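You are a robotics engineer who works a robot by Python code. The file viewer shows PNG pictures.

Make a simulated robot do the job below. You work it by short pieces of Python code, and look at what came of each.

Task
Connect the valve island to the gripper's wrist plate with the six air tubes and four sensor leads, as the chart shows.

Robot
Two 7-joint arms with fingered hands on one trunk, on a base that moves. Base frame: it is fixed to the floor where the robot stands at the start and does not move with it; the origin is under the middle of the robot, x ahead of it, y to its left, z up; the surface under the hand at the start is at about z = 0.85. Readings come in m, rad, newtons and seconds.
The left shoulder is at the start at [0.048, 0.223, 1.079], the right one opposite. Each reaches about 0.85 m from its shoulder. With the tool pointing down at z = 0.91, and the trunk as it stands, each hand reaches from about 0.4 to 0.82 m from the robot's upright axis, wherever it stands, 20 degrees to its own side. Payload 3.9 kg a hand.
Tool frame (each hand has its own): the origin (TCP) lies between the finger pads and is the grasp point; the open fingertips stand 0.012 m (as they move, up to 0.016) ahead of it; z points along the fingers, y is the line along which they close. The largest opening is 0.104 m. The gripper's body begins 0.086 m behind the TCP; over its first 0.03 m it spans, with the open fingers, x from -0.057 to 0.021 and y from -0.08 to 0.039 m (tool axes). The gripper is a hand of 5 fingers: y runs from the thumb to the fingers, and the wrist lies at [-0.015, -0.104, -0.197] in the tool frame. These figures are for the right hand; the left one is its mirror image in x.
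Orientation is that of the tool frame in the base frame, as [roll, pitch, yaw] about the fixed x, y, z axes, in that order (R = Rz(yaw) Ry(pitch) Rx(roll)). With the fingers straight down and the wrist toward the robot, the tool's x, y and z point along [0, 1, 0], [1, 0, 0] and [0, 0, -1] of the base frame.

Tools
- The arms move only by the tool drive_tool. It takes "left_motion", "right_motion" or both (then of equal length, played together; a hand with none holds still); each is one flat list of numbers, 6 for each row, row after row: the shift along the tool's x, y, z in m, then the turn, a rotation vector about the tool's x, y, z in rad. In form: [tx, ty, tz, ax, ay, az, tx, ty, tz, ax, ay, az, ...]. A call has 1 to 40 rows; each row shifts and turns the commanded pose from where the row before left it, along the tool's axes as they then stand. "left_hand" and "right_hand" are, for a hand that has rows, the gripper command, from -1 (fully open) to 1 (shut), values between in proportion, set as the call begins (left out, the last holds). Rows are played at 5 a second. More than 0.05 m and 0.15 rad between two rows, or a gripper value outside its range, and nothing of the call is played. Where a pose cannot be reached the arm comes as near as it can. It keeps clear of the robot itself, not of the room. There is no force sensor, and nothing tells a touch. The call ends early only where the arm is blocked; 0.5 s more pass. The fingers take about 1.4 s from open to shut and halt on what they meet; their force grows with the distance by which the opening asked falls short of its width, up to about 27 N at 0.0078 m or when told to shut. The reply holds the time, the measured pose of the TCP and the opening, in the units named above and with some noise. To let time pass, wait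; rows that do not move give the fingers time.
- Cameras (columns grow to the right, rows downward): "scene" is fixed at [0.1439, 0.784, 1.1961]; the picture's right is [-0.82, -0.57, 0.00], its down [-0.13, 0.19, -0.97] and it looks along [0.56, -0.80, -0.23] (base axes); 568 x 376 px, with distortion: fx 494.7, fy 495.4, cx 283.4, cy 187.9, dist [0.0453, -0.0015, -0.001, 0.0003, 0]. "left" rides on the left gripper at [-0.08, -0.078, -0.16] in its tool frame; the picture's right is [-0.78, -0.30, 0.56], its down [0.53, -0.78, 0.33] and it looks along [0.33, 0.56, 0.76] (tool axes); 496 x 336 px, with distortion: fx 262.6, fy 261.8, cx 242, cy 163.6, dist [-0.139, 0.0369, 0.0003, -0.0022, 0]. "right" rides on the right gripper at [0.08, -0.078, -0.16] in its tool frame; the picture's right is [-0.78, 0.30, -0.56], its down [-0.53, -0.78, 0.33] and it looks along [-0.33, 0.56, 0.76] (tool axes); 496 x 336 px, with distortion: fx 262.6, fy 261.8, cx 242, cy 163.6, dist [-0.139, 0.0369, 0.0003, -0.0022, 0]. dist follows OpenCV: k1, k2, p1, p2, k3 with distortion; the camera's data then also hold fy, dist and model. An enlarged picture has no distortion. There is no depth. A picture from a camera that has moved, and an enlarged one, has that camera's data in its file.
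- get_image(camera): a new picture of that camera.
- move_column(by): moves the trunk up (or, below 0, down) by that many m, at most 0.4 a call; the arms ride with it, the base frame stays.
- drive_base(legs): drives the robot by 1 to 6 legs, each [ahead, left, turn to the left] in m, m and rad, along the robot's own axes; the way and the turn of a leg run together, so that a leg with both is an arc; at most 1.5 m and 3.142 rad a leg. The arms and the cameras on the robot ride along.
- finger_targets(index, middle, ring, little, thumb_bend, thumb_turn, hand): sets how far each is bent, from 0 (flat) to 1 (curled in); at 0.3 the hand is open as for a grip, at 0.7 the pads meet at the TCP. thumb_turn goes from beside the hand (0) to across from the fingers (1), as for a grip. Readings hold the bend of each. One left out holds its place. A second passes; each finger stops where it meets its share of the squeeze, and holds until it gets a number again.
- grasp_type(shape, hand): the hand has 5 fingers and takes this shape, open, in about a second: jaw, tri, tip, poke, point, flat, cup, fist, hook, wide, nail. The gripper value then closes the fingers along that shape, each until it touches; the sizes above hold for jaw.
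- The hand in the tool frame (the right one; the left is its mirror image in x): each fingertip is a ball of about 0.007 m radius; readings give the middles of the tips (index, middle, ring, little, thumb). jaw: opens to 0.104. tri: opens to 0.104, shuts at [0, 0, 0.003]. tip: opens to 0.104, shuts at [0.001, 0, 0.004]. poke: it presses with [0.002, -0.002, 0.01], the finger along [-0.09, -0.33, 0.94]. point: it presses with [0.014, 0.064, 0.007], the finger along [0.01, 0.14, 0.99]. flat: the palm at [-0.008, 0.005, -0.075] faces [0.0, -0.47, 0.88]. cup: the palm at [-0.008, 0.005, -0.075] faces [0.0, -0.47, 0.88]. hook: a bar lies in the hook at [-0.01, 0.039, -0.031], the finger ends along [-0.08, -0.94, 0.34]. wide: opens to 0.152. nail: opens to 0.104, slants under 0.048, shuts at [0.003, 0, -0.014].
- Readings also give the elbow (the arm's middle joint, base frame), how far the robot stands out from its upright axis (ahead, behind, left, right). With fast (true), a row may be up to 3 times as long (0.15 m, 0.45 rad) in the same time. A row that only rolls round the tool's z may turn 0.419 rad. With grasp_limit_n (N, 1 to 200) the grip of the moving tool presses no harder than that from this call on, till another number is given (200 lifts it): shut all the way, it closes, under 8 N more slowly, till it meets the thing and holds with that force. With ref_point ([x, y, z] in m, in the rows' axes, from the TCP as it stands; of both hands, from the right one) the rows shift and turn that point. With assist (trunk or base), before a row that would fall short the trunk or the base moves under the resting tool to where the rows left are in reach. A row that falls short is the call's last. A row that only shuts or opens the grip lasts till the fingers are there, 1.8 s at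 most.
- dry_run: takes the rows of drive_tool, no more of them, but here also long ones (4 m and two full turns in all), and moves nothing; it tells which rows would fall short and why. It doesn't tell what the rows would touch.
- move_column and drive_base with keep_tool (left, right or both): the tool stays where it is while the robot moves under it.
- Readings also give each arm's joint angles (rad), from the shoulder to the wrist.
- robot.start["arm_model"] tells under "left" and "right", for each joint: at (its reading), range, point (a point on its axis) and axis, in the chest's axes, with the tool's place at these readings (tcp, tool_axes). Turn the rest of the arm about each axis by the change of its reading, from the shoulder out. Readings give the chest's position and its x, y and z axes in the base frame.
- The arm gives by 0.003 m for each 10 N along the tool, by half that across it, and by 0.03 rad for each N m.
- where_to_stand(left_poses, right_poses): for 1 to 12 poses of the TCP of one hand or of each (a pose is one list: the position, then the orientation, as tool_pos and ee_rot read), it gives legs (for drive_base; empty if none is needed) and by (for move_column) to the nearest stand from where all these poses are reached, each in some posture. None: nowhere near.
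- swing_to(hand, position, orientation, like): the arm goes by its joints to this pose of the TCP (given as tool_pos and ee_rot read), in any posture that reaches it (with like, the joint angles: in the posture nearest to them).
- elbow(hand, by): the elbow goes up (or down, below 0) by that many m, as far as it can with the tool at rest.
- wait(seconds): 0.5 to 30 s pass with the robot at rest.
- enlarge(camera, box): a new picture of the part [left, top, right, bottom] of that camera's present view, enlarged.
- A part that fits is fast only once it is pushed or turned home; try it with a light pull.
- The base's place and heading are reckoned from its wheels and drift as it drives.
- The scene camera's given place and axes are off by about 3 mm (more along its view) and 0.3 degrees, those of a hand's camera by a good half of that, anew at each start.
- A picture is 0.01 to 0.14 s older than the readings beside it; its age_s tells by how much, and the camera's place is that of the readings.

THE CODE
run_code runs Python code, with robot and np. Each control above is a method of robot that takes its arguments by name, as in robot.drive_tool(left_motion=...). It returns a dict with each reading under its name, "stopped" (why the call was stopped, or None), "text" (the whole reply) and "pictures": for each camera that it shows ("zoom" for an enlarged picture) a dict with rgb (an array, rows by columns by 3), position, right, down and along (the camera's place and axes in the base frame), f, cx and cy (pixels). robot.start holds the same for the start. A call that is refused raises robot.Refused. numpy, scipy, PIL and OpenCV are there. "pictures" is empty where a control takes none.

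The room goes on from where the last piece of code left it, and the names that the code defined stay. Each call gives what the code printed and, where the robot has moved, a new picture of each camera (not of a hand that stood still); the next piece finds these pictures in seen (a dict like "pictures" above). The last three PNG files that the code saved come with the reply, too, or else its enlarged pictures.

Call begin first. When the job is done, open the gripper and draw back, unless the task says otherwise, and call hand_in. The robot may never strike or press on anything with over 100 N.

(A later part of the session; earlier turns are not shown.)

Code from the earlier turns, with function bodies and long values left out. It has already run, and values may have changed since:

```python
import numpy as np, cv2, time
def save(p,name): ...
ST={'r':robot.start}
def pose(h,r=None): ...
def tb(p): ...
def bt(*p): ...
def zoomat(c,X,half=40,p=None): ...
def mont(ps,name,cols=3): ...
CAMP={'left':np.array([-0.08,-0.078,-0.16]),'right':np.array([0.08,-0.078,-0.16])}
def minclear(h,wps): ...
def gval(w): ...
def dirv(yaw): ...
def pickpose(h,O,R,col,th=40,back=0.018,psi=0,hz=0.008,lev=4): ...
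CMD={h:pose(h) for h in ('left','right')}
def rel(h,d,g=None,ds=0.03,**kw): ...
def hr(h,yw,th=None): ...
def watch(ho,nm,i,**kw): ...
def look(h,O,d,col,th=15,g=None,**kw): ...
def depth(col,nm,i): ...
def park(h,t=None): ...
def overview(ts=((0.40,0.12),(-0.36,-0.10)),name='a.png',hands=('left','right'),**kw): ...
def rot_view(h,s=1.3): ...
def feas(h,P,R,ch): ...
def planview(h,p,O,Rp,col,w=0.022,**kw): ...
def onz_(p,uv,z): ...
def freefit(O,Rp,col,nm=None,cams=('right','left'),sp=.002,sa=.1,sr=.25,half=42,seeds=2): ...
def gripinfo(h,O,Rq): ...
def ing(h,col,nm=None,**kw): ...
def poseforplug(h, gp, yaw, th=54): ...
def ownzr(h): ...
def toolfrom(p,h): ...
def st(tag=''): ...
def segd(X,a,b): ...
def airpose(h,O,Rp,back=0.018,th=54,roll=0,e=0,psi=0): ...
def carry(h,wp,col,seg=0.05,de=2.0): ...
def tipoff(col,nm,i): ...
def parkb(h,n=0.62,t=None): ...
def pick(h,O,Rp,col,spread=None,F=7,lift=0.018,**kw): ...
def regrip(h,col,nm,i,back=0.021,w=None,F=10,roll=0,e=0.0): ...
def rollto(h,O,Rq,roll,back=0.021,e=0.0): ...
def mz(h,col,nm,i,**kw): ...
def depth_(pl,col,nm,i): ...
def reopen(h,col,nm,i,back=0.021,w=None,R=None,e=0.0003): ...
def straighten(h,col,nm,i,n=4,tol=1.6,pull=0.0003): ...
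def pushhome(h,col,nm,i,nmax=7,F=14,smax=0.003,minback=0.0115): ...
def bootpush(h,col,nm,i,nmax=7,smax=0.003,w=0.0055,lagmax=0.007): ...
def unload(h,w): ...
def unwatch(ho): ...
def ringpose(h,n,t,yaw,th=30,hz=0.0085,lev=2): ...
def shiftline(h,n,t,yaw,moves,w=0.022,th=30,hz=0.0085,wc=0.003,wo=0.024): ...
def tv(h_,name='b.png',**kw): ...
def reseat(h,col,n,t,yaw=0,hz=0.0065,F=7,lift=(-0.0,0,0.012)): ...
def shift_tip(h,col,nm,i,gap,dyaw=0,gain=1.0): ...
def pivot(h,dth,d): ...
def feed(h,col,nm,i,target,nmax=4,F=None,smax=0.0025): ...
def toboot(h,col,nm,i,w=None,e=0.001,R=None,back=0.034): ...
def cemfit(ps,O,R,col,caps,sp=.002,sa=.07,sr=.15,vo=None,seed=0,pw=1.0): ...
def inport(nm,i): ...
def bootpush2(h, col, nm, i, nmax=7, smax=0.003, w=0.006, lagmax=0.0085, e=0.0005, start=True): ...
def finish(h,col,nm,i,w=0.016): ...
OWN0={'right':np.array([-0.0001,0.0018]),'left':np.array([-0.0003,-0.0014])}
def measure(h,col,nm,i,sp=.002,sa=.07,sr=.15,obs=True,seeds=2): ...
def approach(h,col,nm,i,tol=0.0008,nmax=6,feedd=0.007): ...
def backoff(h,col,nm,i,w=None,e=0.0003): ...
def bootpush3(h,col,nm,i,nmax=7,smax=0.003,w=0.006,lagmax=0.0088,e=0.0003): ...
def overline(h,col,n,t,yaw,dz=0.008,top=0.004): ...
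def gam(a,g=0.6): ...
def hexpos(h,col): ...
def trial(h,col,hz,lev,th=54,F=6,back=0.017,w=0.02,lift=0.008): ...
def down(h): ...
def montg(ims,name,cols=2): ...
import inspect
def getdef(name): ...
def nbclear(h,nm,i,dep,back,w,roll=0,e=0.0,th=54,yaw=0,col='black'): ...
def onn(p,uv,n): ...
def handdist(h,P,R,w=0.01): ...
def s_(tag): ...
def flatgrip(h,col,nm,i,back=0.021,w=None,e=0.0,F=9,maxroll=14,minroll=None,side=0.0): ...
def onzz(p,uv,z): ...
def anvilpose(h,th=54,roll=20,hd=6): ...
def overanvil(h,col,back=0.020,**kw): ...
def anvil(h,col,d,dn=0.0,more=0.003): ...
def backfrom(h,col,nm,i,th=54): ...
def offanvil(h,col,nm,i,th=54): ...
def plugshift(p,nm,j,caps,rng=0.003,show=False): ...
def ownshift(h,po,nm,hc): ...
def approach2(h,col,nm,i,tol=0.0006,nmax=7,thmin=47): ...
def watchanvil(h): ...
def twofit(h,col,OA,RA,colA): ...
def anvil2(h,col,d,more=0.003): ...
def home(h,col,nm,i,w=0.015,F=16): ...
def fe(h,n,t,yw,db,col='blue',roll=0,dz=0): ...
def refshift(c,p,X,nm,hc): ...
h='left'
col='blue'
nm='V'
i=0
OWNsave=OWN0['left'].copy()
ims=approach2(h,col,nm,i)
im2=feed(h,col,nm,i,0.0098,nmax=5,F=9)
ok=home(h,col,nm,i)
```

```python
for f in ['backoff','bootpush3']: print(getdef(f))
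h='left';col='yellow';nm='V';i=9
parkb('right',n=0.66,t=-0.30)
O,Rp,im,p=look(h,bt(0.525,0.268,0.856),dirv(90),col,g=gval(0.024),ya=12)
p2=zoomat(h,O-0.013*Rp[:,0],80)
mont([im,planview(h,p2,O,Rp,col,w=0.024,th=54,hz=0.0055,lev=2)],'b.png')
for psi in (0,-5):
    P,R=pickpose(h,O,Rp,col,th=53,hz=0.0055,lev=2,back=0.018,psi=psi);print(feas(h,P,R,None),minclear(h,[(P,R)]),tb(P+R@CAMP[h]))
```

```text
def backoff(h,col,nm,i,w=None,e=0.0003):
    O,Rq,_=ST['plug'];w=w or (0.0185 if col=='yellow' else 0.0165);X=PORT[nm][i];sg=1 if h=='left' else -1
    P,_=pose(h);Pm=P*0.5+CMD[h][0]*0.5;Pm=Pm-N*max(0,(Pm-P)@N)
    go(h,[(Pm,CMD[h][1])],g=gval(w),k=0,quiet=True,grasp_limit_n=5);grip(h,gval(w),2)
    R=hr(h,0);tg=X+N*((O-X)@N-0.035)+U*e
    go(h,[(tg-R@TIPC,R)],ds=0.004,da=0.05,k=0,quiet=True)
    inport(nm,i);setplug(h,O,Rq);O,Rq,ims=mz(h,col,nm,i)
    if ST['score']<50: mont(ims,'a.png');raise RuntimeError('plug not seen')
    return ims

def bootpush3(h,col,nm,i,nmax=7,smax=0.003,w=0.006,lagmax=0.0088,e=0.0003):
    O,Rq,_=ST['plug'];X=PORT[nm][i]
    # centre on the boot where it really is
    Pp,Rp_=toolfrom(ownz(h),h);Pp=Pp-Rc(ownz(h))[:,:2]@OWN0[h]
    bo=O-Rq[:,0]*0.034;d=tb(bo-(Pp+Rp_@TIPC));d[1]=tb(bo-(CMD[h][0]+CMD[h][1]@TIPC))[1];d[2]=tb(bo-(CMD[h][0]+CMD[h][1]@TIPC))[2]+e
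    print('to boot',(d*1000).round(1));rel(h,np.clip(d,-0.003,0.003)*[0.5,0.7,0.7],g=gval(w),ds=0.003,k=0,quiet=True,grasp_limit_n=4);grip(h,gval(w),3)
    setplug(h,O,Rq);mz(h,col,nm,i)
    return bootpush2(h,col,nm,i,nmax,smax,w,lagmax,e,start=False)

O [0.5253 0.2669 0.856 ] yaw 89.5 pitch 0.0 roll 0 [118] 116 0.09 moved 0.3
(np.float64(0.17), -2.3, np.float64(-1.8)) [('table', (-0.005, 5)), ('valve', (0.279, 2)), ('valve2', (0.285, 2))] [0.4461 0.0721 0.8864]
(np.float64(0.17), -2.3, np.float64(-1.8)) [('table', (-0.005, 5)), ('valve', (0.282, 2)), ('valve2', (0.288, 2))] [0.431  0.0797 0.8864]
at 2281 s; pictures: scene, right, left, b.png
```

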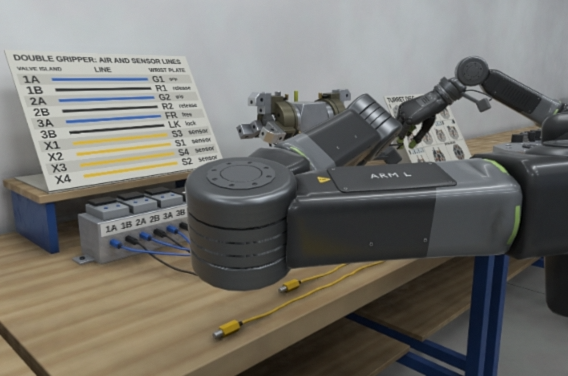

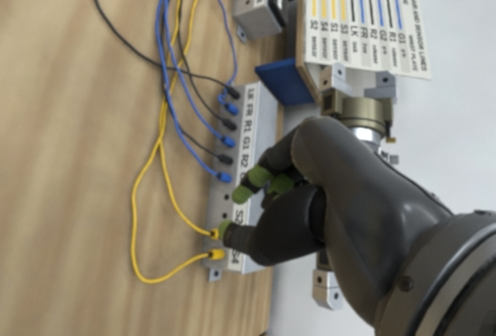

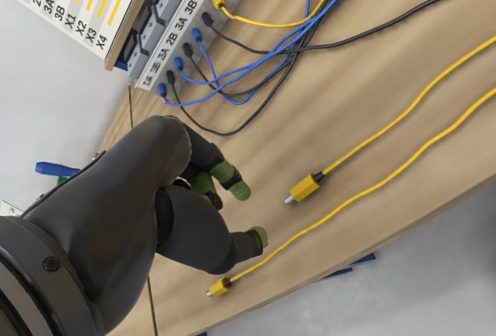

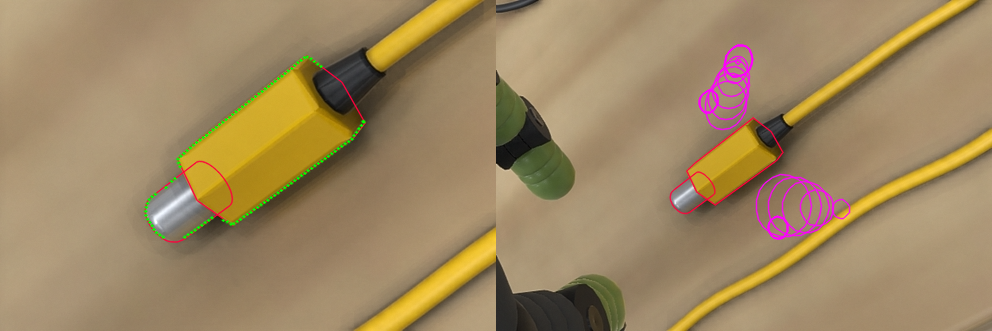

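```python
s=pick(h,O,Rp,col,w=0.023,back=0.019,hz=0.005,lev=1.5,th=54,lift=0.014,F=7)
carry(h,[(bt(0.565,0.245,0.905),hr(h,72)),(bt(0.66,0.20,0.935),hr(h,42)),(bt(0.745,0.14,0.93),hr(h,8))],col,seg=0.05,de=2.0)
save(gam(rot_view(h),0.8),'b.png')
```

```text
clear [('V6b', (231.6, 3)), ('V5b', (234.1, 3))] cam [0.4465 0.0705 0.8835]
left at [0.5257 0.2447 0.8583] err mm [-0.2 -0.  -1.9] deg [-0.2 -0.1  0.2] w 0.022
[0.544  0.2482 0.8554] [0.5057 0.2483 0.8576] [2.025, 0.302, -2.253, 2.159, 0.984, -1.901, 1.531]
open: e -0.5 flat 27 pitch -0 yaw -0
closed: e -0.1 flat 19 pitch 1 yaw -3
hold 0.0253
lifted: e 0.6 flat -20 pitch -1 yaw -5
[0.545 0.245 0.888] e 0.6 flat -19 pitch -0 yaw -7 q6 -1.808
[0.565 0.245 0.905] e 0.2 flat -20 pitch 1 yaw -6 q6 -1.677
[0.597 0.23  0.915] e 0.1 flat -20 pitch 1 yaw -6 q6 -1.548
[0.628 0.215 0.925] e 0.1 flat -22 pitch 1 yaw -6 q6 -1.36
[0.66  0.2   0.935] e 0.2 flat -20 pitch 1 yaw -6 q6 -1.147
[0.688 0.18  0.933] e 0.1 flat -19 pitch 2 yaw -5 q6 -0.881
[0.717 0.16  0.932] e 0.2 flat -12 pitch 2 yaw -6 q6 -0.799
[0.745 0.14  0.93 ] e 0.1 flat -14 pitch 3 yaw -7 q6 -0.721
at 2301 s; pictures: scene, left, a.png, c.png, b.png
```

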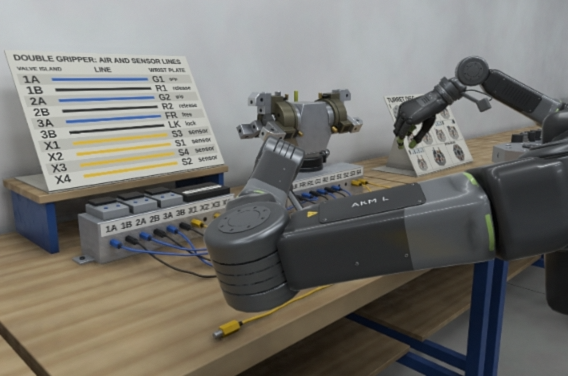

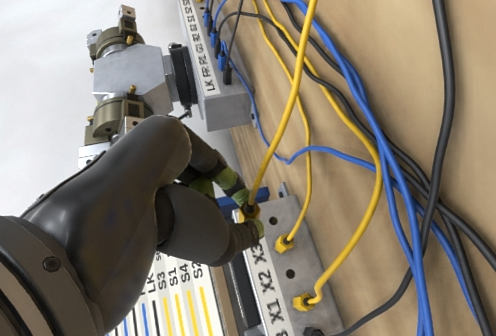

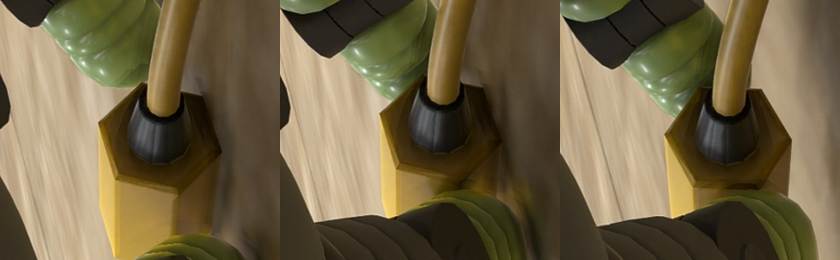

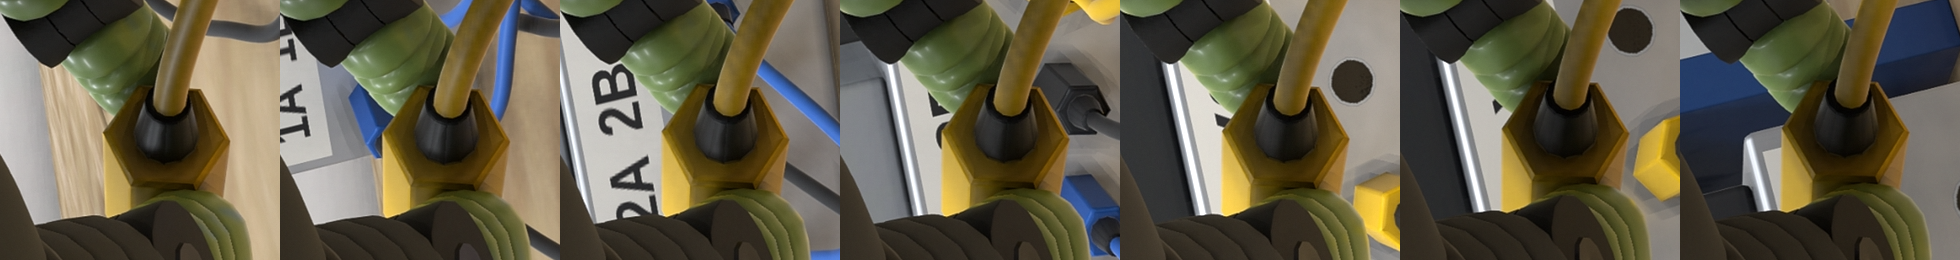

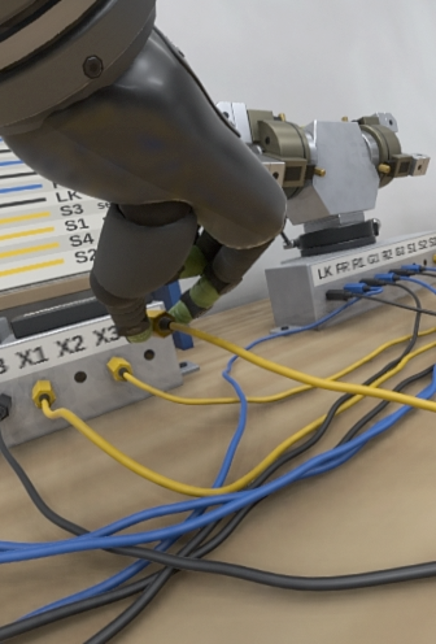

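```python
watch('right',nm,i,az=64)
carry(h,[(bt(0.78,0.130,0.905),hr(h,0)),(bt(0.788,0.130,0.890),hr(h,0))],col,seg=0.05)
O,Rq,ims=measure(h,col,nm,i,sp=.003,sa=.1,sr=.3);gripinfo(h,O,Rq);montg(ims,'a.png')
```

```text
[0.78  0.13  0.905] e 0.0 flat -10 pitch 4 yaw -8 q6 -0.578
[0.788 0.13  0.89 ] e 0.4 flat -10 pitch 4 yaw -9 q6 -0.553
own holes [-0.9 -3.2][7] | obs holes [-0.4  1. ] [7, 9]
O [0.8105 0.1358 0.8858] yaw 2.2 pitch 0.5 roll -17 tip-hole mm [-23.5   4.   -0.8] good [95, 155] [95, 160] [-0.1  0.1 -0.1 -0.2] score [112, 112] spread 0.0
tips in plug [-20.8 -14.7   0.3] [-20.9   9.1   1.2] w 0.0076
grip: e 2.8 mm, off-flats -11 deg, back 19.8/20.0, sep 23.8
at 2309 s; pictures: scene, right, left, c.png, a.png
```

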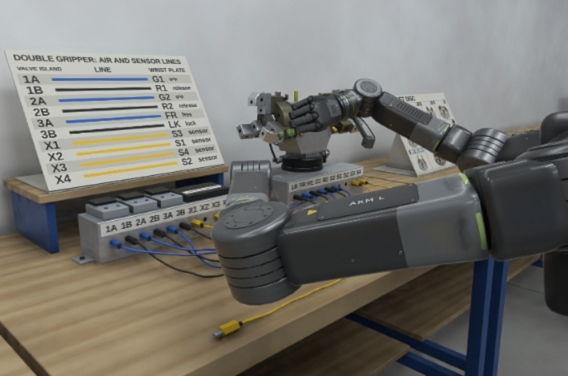

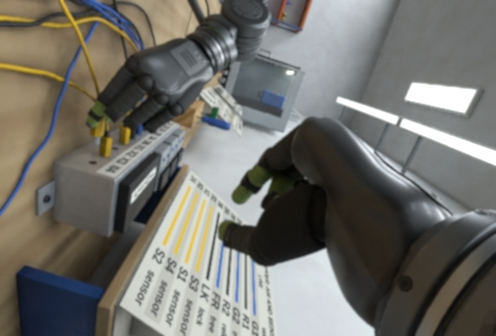

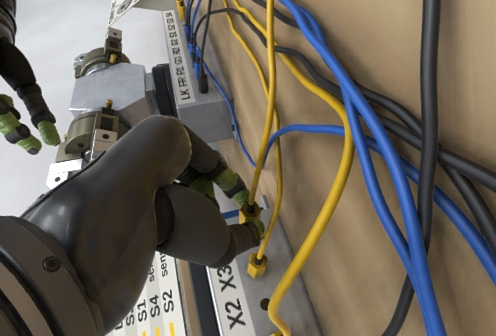

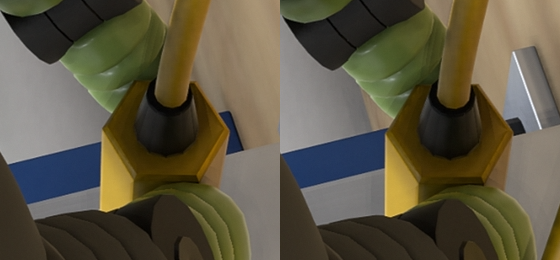

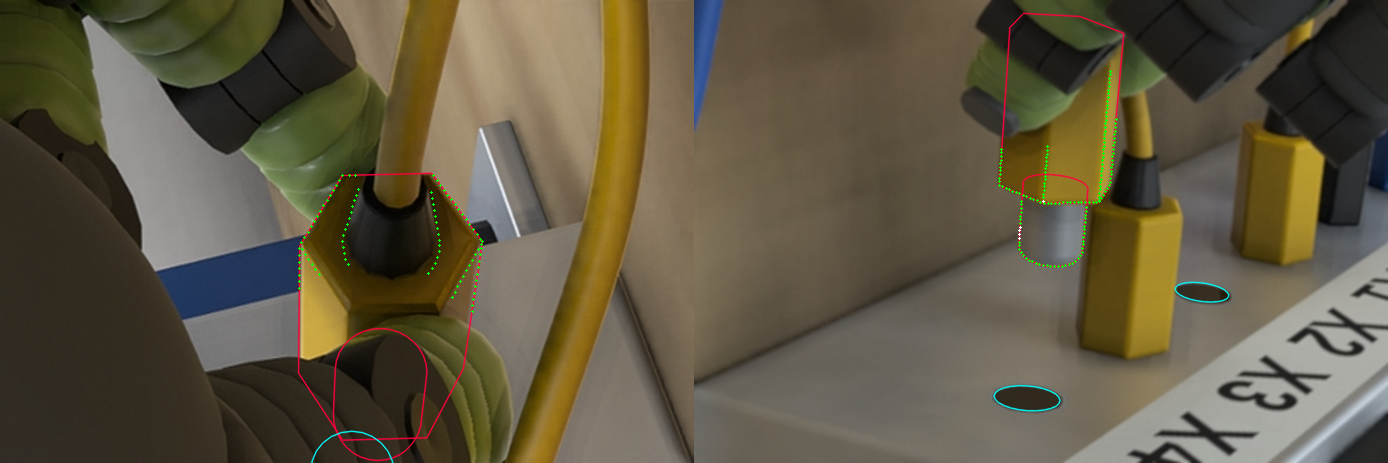

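```python
ST['useplugs']=True
O,Rq,ims=measure(h,col,nm,i,sp=.002,sa=.06,sr=.2)
ims=approach2(h,col,nm,i);montg(ims,'a.png')
assert depth(col,nm,i)>0.0018
inport(nm,i);mz(h,col,nm,i);im2=feed(h,col,nm,i,0.0072,nmax=4,F=9);montg(ims+im2,'a.png')
```

```text
own holes [-0.9 -3.1][7] [ 0.1 -3.4][8] | obs holes [-0.4  1.2] [7, 9]
O [0.8105 0.1359 0.8858] yaw 2.6 pitch -0.5 roll -16 tip-hole mm [-23.5   4.2  -1. ] good [91, 152] [93, 161] [-0.2  0.2 -0.3 -0.2] score [109, 109] spread 0.2
tips in plug [-20.8 -14.6  -0.1] [-20.9   9.2   0.8] w 0.0076
yaw 2.7 pitch -0.4 roll -16 tip-hole mm [-23.4   4.2  -1. ] good [91, 154] [92, 161] [-0.2  0.2 -0.3 -0.3] score [108] | [-20.9 -14.6  -0.1] [-20.9   9.2   0.9] w 0.0076 
yaw 1.1 pitch -0.1 roll -16 tip-hole mm [-3.   0.1 -0.3] good [118, 155] [120, 157] [-0.1  0.1 -0.2 -0.2] score [117] | [-22.6 -13.1  -1.2] [-22.3  10.6  -0.4] w 0.0076 
yaw 1.2 pitch -0.1 roll -17 tip-hole mm [ 1.2 -0.3 -0.7] good [106, 132] [113, 133] [-0.1  0.1 -0.2 -0.3] score [103] | [-21.9 -14.4  -0.3] [-21.5   9.4   0.6] w 0.0076 
yaw 2.1 pitch -0.4 roll -19 tip-hole mm [ 3.5  2.3 -1.2] good [100, 123] [109, 131] [-0.1  0.1 -0.2 -0.3] score [96] | [-21.2 -16.1  -0.1] [-20.4   8.5   0.3] w 0.0075 
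yaw -0.4 pitch 1.1 roll -20 tip-hole mm [-2.5 -2.5  1.1] good [111, 163] [111, 164] [-0.1  0.1 -0.1 -0.1] score [117] | [-21.5 -13.4   0.4] [-22.1  10.9   1.2] w 0.0074 
yaw -0.3 pitch 1.0 roll -19 tip-hole mm [-1.5 -0.8  0.2] good [107, 159] [109, 160] [-0.1  0.1 -0.1 -0.2] score [115] | [-21.1 -13.8   0.4] [-21.7  10.5   1.2] w 0.0074 
yaw -0.2 pitch 0.9 roll -18 tip-hole mm [-2.6 -0.   0.3] good [119, 158] [119, 160] [-0.1  0.1 -0.2 -0.2] score [117] | [-21.7 -12.7  -0.8] [-22.3  11.6  -0. ] w 0.0074 
yaw -2.0 pitch 1.5 roll -19 tip-hole mm [ 1.8 -0.4  0.7] good [77, 133] [77, 141] [-0.1  0.1 -0.1 -0.1] score [93] | [-21.1 -14.8   0.9] [-22.4   9.5   1.7] w 0.0074 
not in
Traceback (most recent call last):
  File "code338", line 4, in <module>
    assert depth(col,nm,i)>0.0018
           ^^^^^^^^^^^^^^^^^^^^^^
AssertionError
at 2316 s; pictures: scene, left, a.png
```

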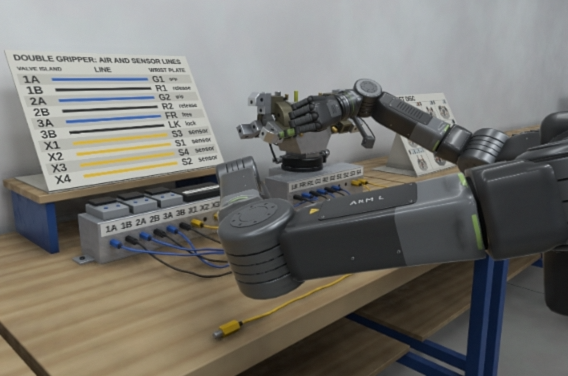

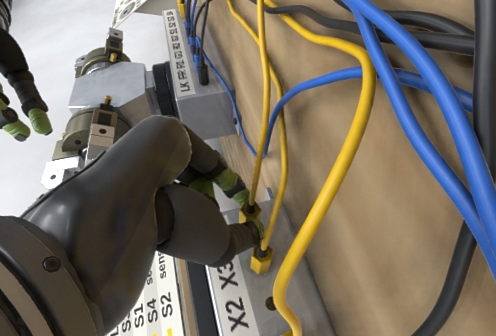

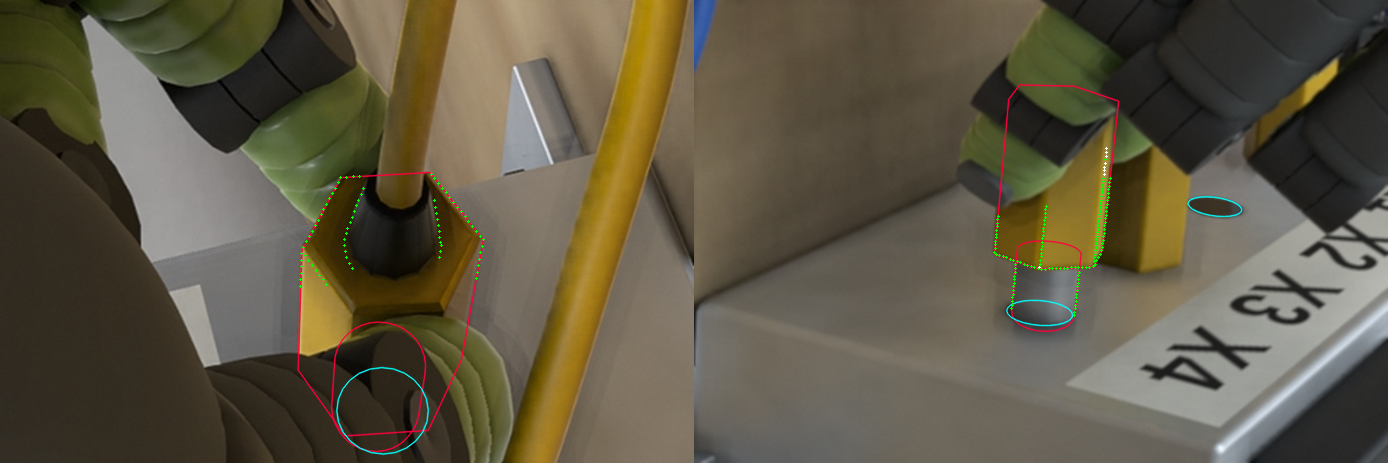

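```python
rel(h,(0.0022,0.0008,0),ds=0.0015,k=0,quiet=True);O,Rq,ims=measure(h,col,nm,i,sp=.002,sa=.05,sr=.15,seeds=1)
assert depth(col,nm,i)>0.0028
inport(nm,i);mz(h,col,nm,i);im2=feed(h,col,nm,i,0.0072,nmax=4,F=9);montg(ims+im2,'a.png')
```

```text
own holes [-0.7 -1.5][7] [ 0.1 -2. ][8] | obs holes [-0.3  1.2] [7]
O [0.8369 0.1324 0.8867] yaw -2.6 pitch 0.1 roll -21 tip-hole mm [ 2.9 -0.5 -0. ] good [91, 98] [96, 98] [-0.1  0.  -0.1 -0.1] score [90] spread 0.0
tips in plug [-20.3 -12.8   0.4] [-21.9  11.5   1.2] w 0.0075
yaw -1.2 pitch 0.5 roll -22 tip-hole mm [ 3.1 -0.   0. ] good [98, 97] [98, 98] [-0.2  0.3 -0.2 -0.4] score [91] | [-20.8 -12.4   0.6] [-21.8  11.9   1.4] w 0.0075 
yaw -0.2 pitch -0.7 roll -24 tip-hole mm [ 4.6 -0.  -0. ] good [89, 92] [89, 93] [-0.5  0.3 -0.8 -0.4] score [86] | [-21.3 -13.9  -0.1] [-22.3   9.9  -0.3] w 0.0075 
>> depth 4.6 lag 3.0 hold 23.8 e 2.5 back 20.4
yaw -0.6 pitch 0.6 roll -26 tip-hole mm [ 7.4 -0.1  0.1] good [85, 89] [85, 90] [-0.2  0.2  0.  -0.3] score [87] | [-20.5 -12.6   0. ] [-20.8  11.9  -0.4] w 0.0072 
>> depth 7.4 lag 1.8 hold 24.4 e 0.8 back 19.8
at 2319 s; pictures: scene, left, a.png
```

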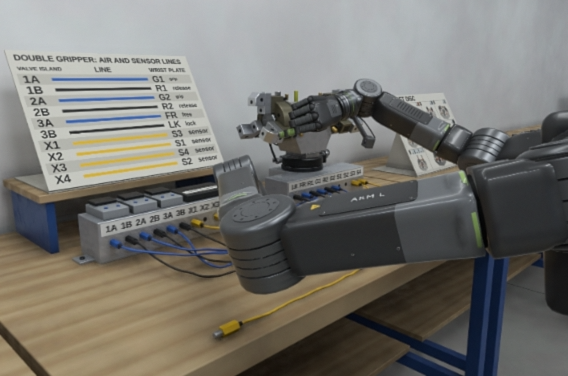

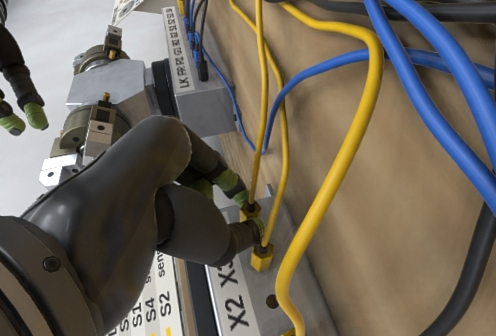

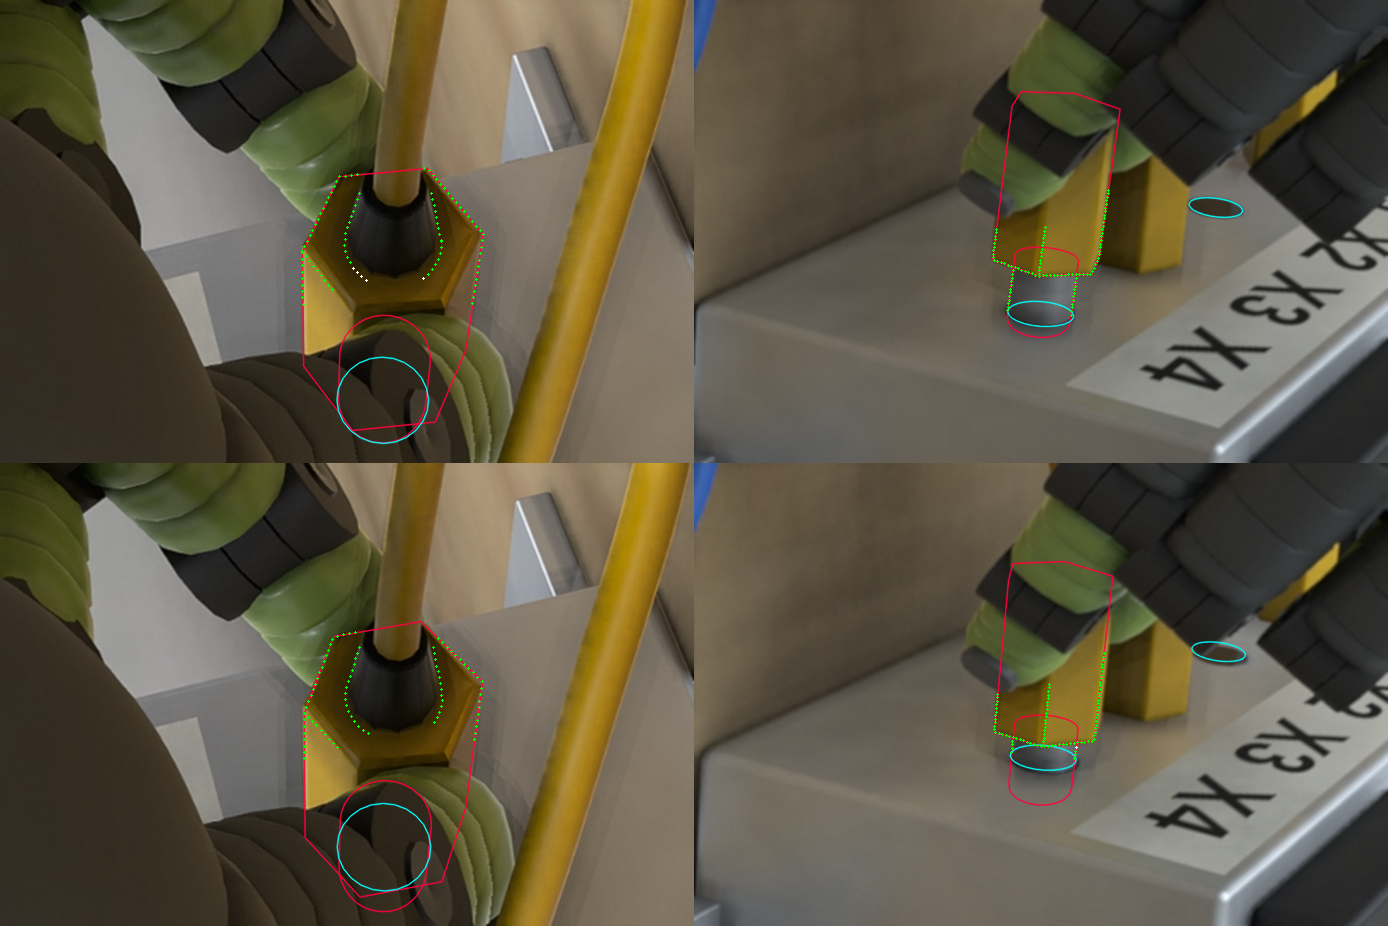

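```python
ok=home(h,col,nm,i,w=0.0175)
if ok: unwatch('right');park('left');ps=overview(name='b.png')
```

```text
yaw 0.2 pitch 0.7 roll -25 tip-hole mm [9.8 0.  0.1] good [80, 85] [81, 88] [-0.1  0.1 -0.6 -0.8] score [86] | [-23.3 -13.1  -0.4] [-22.5   9.7   1.7] w 0.0061 own holes [-0.7 -2.3][7] [-0.1 -2.6][8] | obs: no holes
>> remaining 3.2 lag 2.5 hold 22.9 e 1.5 back 21.0
left at [0.8222 0.1298 0.8914] err mm [ 4.4 -0.  -0.1] deg [ 0.1 -0.1  0.1] w 0.0065
yaw -1.0 pitch 0.7 roll -26 tip-hole mm [ 9.6 -0.1  0.1] good [82, 86] [84, 87] [-0.1  0.2  0.3 -0.4] score [86] | [-20.4 -12.3   0.3] [-20.4   9.1   0.8] w 0.0065 
>> remaining 3.4 lag 4.4 hold 21.3 e 2.1 back 19.5
left at [0.8258 0.1289 0.8929] err mm [ 3.8  0.8 -1.3] deg [ 0.1 -0.1  0. ] w 0.0065
yaw 1.1 pitch 0.0 roll -27 tip-hole mm [13.8  0.2  0. ] good [82, 82] [83, 85] [-0.3 -0.1 -0.2  0.2] score [87] | [-22.  -12.2   1.7] [-21.5   9.9   0.8] w 0.0065 own holes [-1.  -2.3][7] [-0.2 -2.2][8] | obs: no holes
>> remaining -0.8 lag 3.8 hold 22.1 e 2.6 back 20.4
left at [0.826  0.1289 0.8931] err mm [ 4.8  0.7 -1.5] deg [ 0.1 -0.1  0.1] w 0.0065
left (array([-1.3, -1.3]), [7])
right (array([-1. ,  1.2]), [7])
V 9 O [0.8471 0.1326 0.8867] yaw 0.5 pitch -1.3 roll -23 front-face mm [ 0.1  0.3 -0. ] [198, 245] [206, 248] [ 0.   0.  -0.  -0.1]
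{'V': {6: 'yellow', 4: 'blue', 8: 'yellow', 3: 'black', 5: 'black', 1: 'black', 2: 'blue', 0: 'blue', 9: 'yellow'}, 'W': {1: 'blue', 9: 'yellow', 8: 'yellow', 4: 'black', 2: 'black', 0: 'black', 5: 'blue', 3: 'blue'}}
at 2350 s; pictures: scene, right, left, c.png, a.png, b.png
```

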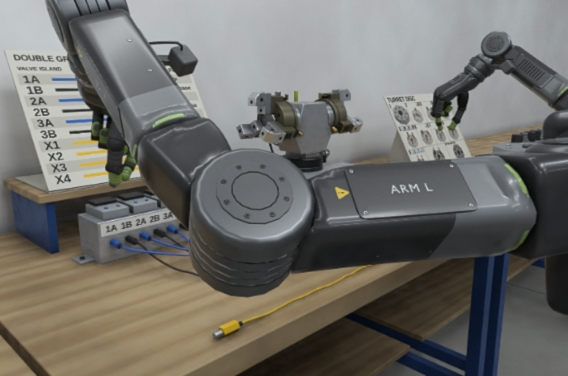

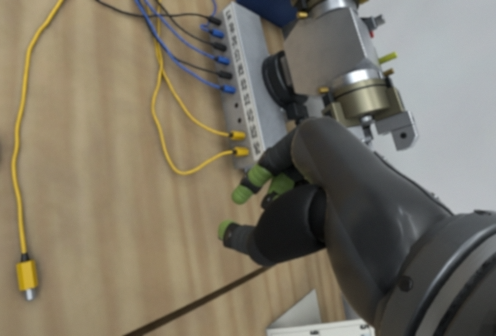

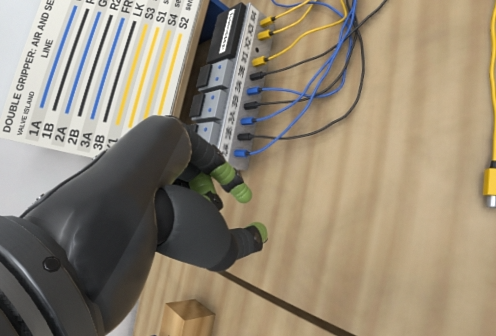

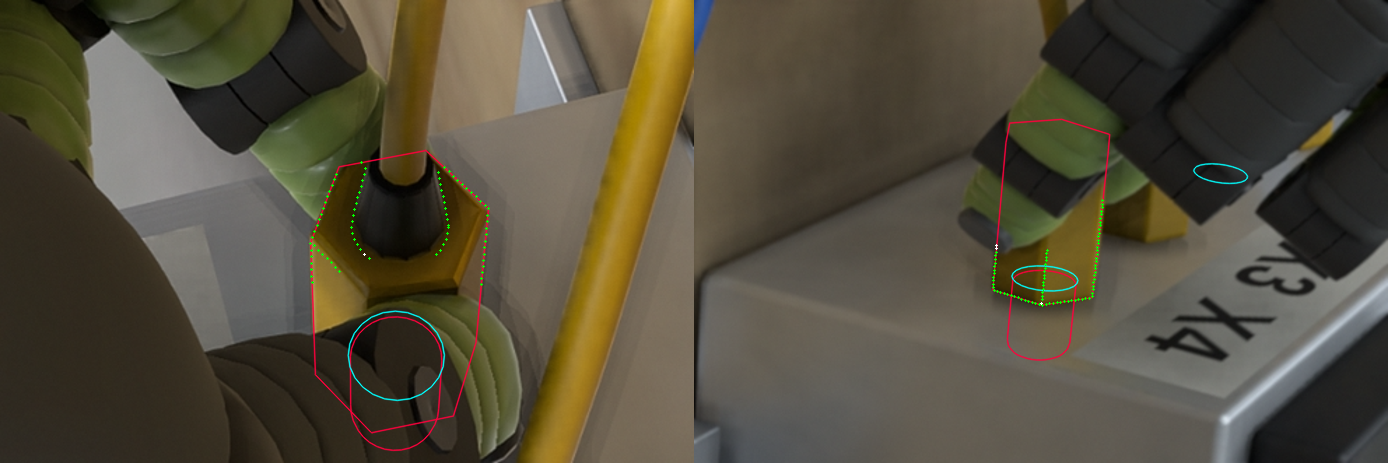

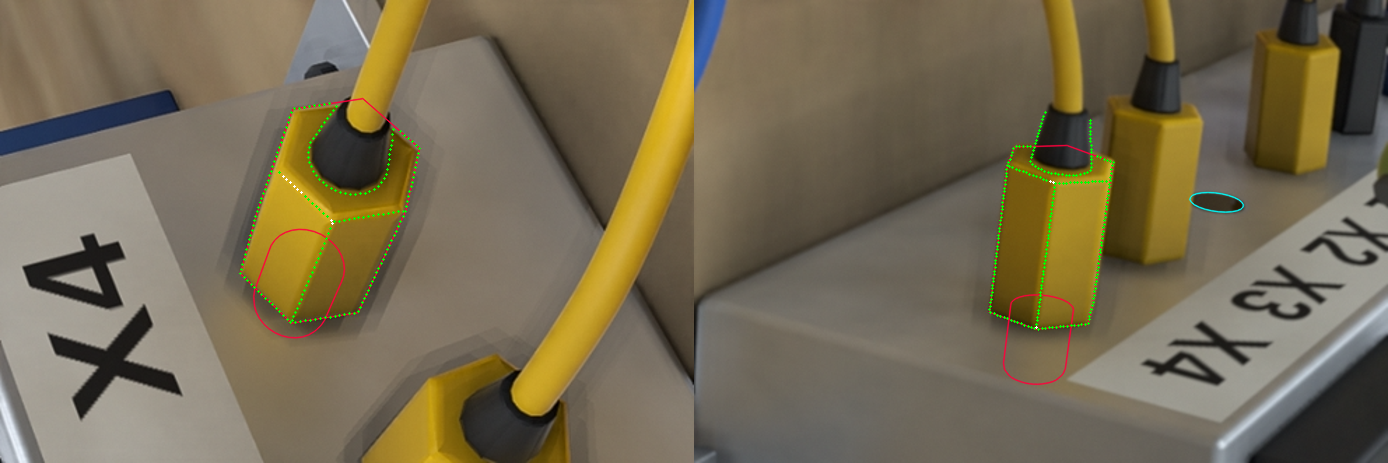

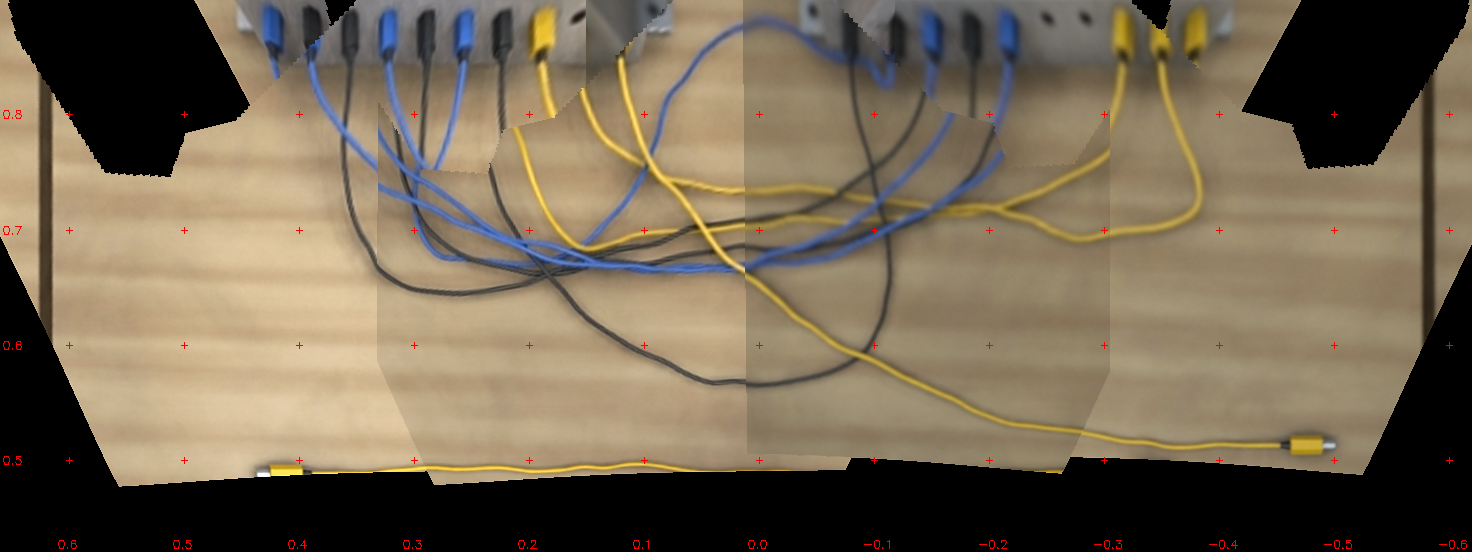

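```python
h='right';col='yellow';nm='W';i=7;ST['useplugs']=False
parkb('left',n=0.68,t=0.28)
O,Rp,im,p=look(h,bt(0.513,-0.49,0.856),dirv(-90),col,g=gval(0.024),ya=12)
p2=zoomat(h,O-0.013*Rp[:,0],80)
mont([im,planview(h,p2,O,Rp,col,w=0.023,th=54,hz=0.005,lev=1.5)],'b.png')
P,R=pickpose(h,O,Rp,col,th=54,hz=0.005,lev=1.5,back=0.019);print(feas(h,P,R,None),minclear(h,[(P,R)]),tb(P+R@CAMP[h]))
s=pick(h,O,Rp,col,w=0.023,back=0.0195,hz=0.005,lev=1.5,th=54,lift=0.014,F=7)
carry(h,[(bt(0.56,-0.44,0.90),hr(h,-70)),(bt(0.66,-0.37,0.92),hr(h,-40)),(bt(0.745,-0.305,0.92),hr(h,-8))],col,seg=0.05,de=2.0)
```

```text
O [ 0.5153 -0.4897  0.856 ] yaw -89.7 pitch 0.0 roll 0 [126] 126 0.02 moved 0.1
(np.float64(0.29), -0.8, np.float64(-1.5)) [('table', (-0.005, 5)), ('plate', (0.289, 4)), ('fix2', (0.324, 4))] [ 0.4357 -0.2902  0.8846]
clear [('W9b', (248.7, 3)), ('W8b', (254.5, 3))] cam [ 0.4357 -0.2897  0.8846]
right at [ 0.5157 -0.4663  0.8592] err mm [-0.1 -0.6 -2.8] deg [ 0.1 -0.1 -0. ] w 0.0197
[ 0.5336 -0.4702  0.8574] [ 0.4968 -0.4696  0.8572] [1.063, 1.443, -1.258, 2.236, 0.208, -1.517, 0.63]
open: e 1.0 flat -27 pitch 0 yaw -0
closed: e 0.8 flat -21 pitch 1 yaw -4
hold 0.0273
lifted: e 1.8 flat 22 pitch 0 yaw -5
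[ 0.538 -0.453  0.885] e 1.7 flat 21 pitch 1 yaw -7 q6 -1.36
[ 0.56 -0.44  0.9 ] e 1.4 flat 20 pitch 2 yaw -5 q6 -1.168
[ 0.593 -0.416  0.907] e 1.3 flat 20 pitch 3 yaw -5 q6 -1.005
[ 0.626 -0.393  0.913] e 1.4 flat 15 pitch 2 yaw -4 q6 -0.833
[ 0.66 -0.37  0.92] e 1.6 flat 18 pitch 2 yaw -5 q6 -0.798
[ 0.688 -0.348  0.92 ] e 1.7 flat 10 pitch 2 yaw -4 q6 -0.696
[ 0.717 -0.327  0.92 ] e 1.7 flat 17 pitch 1 yaw -4 q6 -0.686
[ 0.745 -0.305  0.92 ] e 1.7 flat 14 pitch 2 yaw -4 q6 -0.805
at 2383 s; pictures: scene, right, left, b.png, a.png, c.png
```

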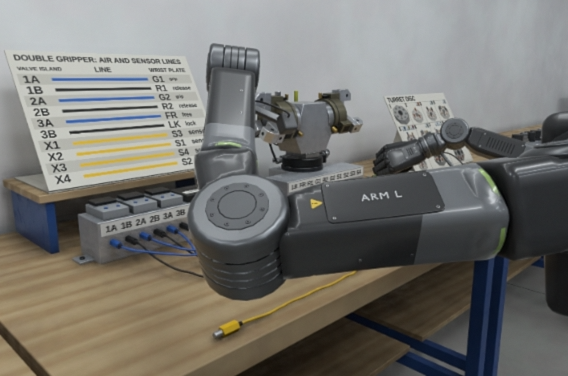

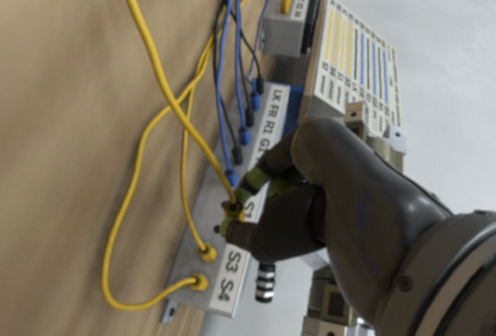

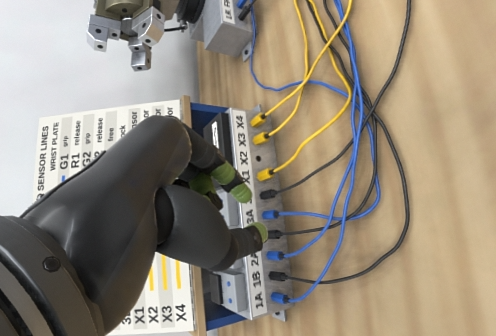

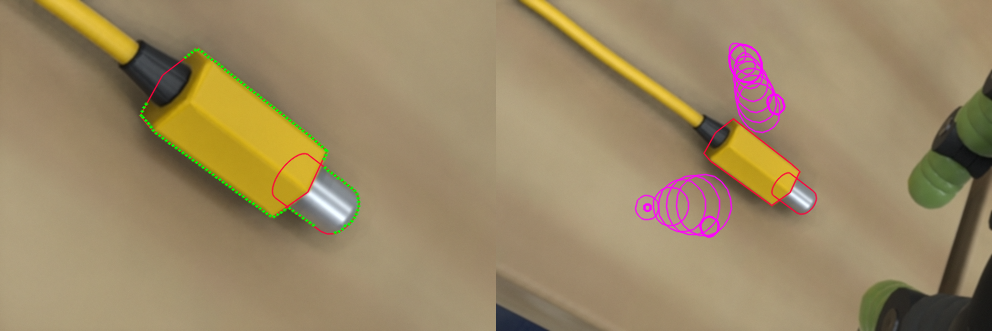

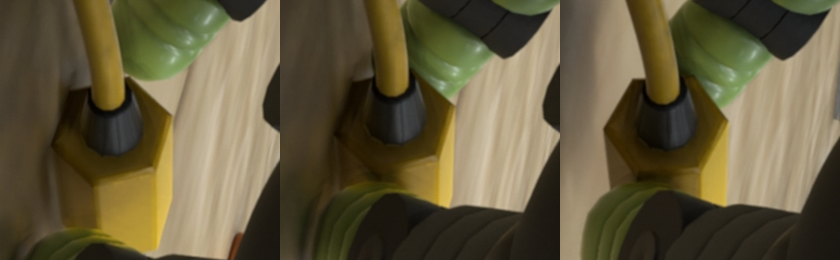

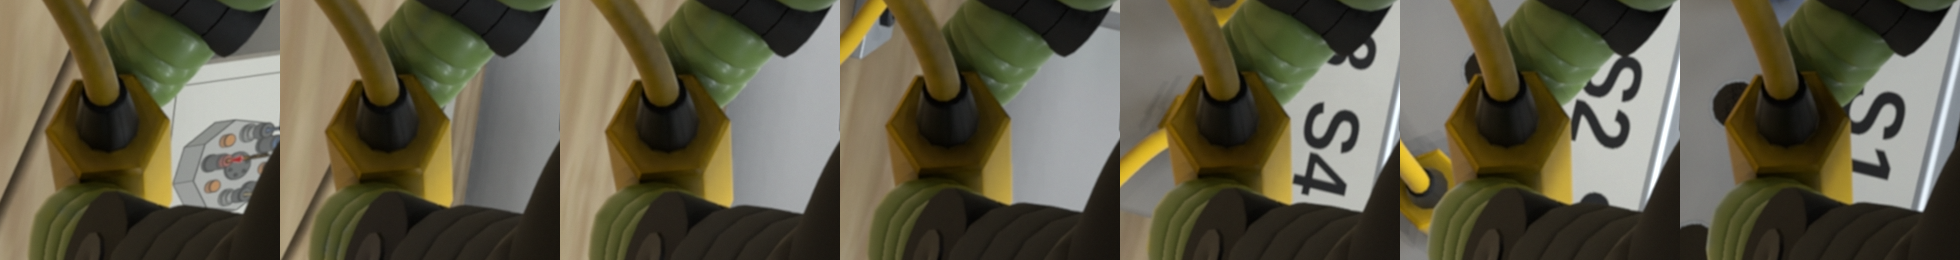

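```python
watch('left',nm,i,az=62)
carry(h,[(bt(0.78,-0.298,0.905),hr(h,0)),(bt(0.788,-0.298,0.891),hr(h,0))],col,seg=0.05)
O,Rq,ims=measure(h,col,nm,i,sp=.003,sa=.1,sr=.3);gripinfo(h,O,Rq);montg(ims,'a.png')
```

```text
[ 0.78  -0.298  0.905] e 1.7 flat 15 pitch 1 yaw -1 q6 -0.949
[ 0.788 -0.298  0.891] e 1.7 flat 16 pitch 1 yaw -0 q6 -0.939
own holes [-0.1  1.8][6] [-0.4  1.7][6] | obs holes [-0.6 -0.6] [6, 7]
O [ 0.8109 -0.2945  0.8867] yaw -1.2 pitch 1.4 roll 17 tip-hole mm [-23.9   2.7   0.2] good [151, 164] [167, 175] [ 0.  -0.   0.  -0.1] score [138, 138] spread 0.0
tips in plug [-18.4  10.2   1. ] [-19.8 -15.4   2.3] w 0.0079
grip: e 0.9 mm, off-flats 10 deg, back 18.9/20.2, sep 25.6
at 2393 s; pictures: scene, right, left, c.png, a.png
```

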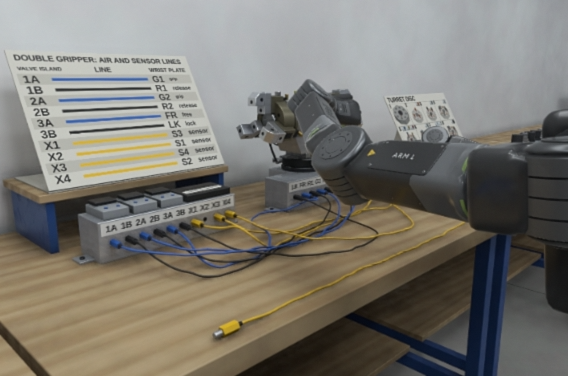

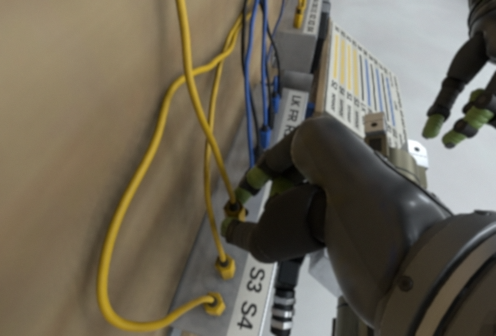

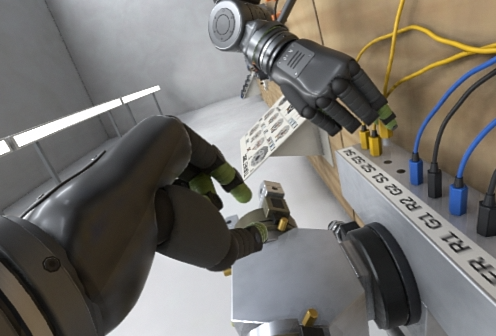

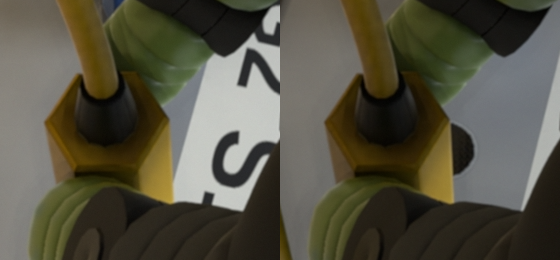

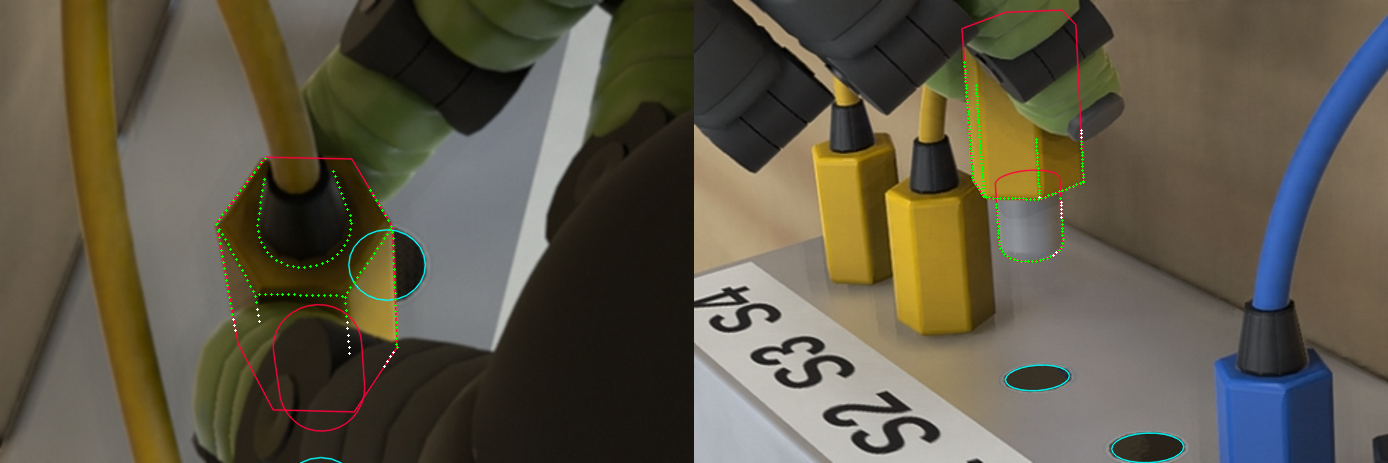

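```python
exec(inspect.getsource(approach2).replace("if off[0]>0.0018 and np.linalg.norm(off[1:])<0.0012:","if off[0]>0.0028 or (off[0]>0.0018 and np.linalg.norm(off[1:])<0.0012):"))
ims=approach2(h,col,nm,i);montg(ims,'a.png')
assert depth(col,nm,i)>0.0018
inport(nm,i);mz(h,col,nm,i);im2=feed(h,col,nm,i,0.0072,nmax=4,F=9);montg(ims+im2,'a.png')
```

```text
yaw -1.2 pitch 1.4 roll 17 tip-hole mm [-23.9   2.7   0.2] good [151, 164] [166, 174] [ 0.   0.  -0.  -0.1] score [137] | [-18.4  10.1   1.1] [-19.8 -15.4   2.3] w 0.0079 
yaw 1.0 pitch 0.6 roll 15 tip-hole mm [-2.3  0.1  1.3] good [149, 172] [164, 178] [ 0.1  0.   0.1 -0.1] score [137] | [-18.7   9.7   0.5] [-19.4 -16.3   2.8] w 0.0084 
yaw 0.9 pitch 0.4 roll 14 tip-hole mm [-1.8 -0.6  0.3] good [151, 169] [155, 172] [ 0.1  0.1  0.1 -0.1] score [136] | [-17.8   8.7  -0.7] [-18.5 -17.3   1.6] w 0.0085 
yaw 1.1 pitch 0.4 roll 14 tip-hole mm [-1.8  0.2  0.1] good [153, 173] [163, 178] [ 0.1  0.1  0.2 -0.2] score [137] | [-18.4  10.6   0.2] [-19.1 -15.4   2.4] w 0.0085 
yaw -0.2 pitch 0.3 roll 15 tip-hole mm [ 1.8 -0.3 -0.4] good [150, 133] [170, 138] [ 0.   0.   0.1 -0.1] score [120] | [-18.1   9.6   0.9] [-18.3 -16.4   3.2] w 0.0092 
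yaw -0.9 pitch -0.4 roll 17 tip-hole mm [ 2.9 -0.6 -0.2] good [150, 139] [163, 143] [ 0.1  0.1  0.1 -0.2] score [121] | [-17.1   9.9   0.6] [-16.9 -16.1   2.8] w 0.0093 
IN
yaw -0.1 pitch -0.1 roll 17 tip-hole mm [ 2.9 -0.  -0. ] good [154, 140] [164, 145] [ 0.1  0.1  0.1 -0.3] score [122] | [-17.    9.7   0.5] [-17.2 -16.3   2.7] w 0.0093 
yaw -0.4 pitch 0.0 roll 21 tip-hole mm [ 3.8 -0.   0. ] good [149, 97] [158, 103] [ 0.1 -0.1  0.2  0. ] score [109] | [-18.7  10.7   1.3] [-18.6 -15.2   1.7] w 0.0092 
>> depth 3.8 lag 1.7 hold 25.8 e 1.4 back 19.5
yaw 0.9 pitch 0.4 roll 22 tip-hole mm [4.9 0.  0. ] good [127, 87] [139, 92] [ 0.2 -0.   0.2 -0.2] score [99] | [-17.8   7.5   1.8] [-17.9 -16.6   1.9] w 0.0094 
>> depth 4.9 lag 1.4 hold 24.0 e 1.7 back 18.1
yaw 0.0 pitch 1.2 roll 26 tip-hole mm [7.  0.  0.1] good [121, 84] [142, 90] [ 0.2 -0.1  0.5 -0.1] score [97] | [-17.8   9.1   2. ] [-17.6 -14.9   2.3] w 0.0093 
>> depth 7.0 lag 1.7 hold 24.0 e 0.9 back 17.8
yaw -0.8 pitch 2.7 roll 27 tip-hole mm [ 7.7 -0.1  0.3] good [126, 78] [133, 84] [ 0.3 -0.3  0.6 -0.1] score [95] | [-16.6   8.    2. ] [-16.8 -15.6   1.9] w 0.0094 
>> depth 7.7 lag 3.5 hold 23.6 e 1.7 back 18.3
at 2400 s; pictures: scene, right, a.png
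```

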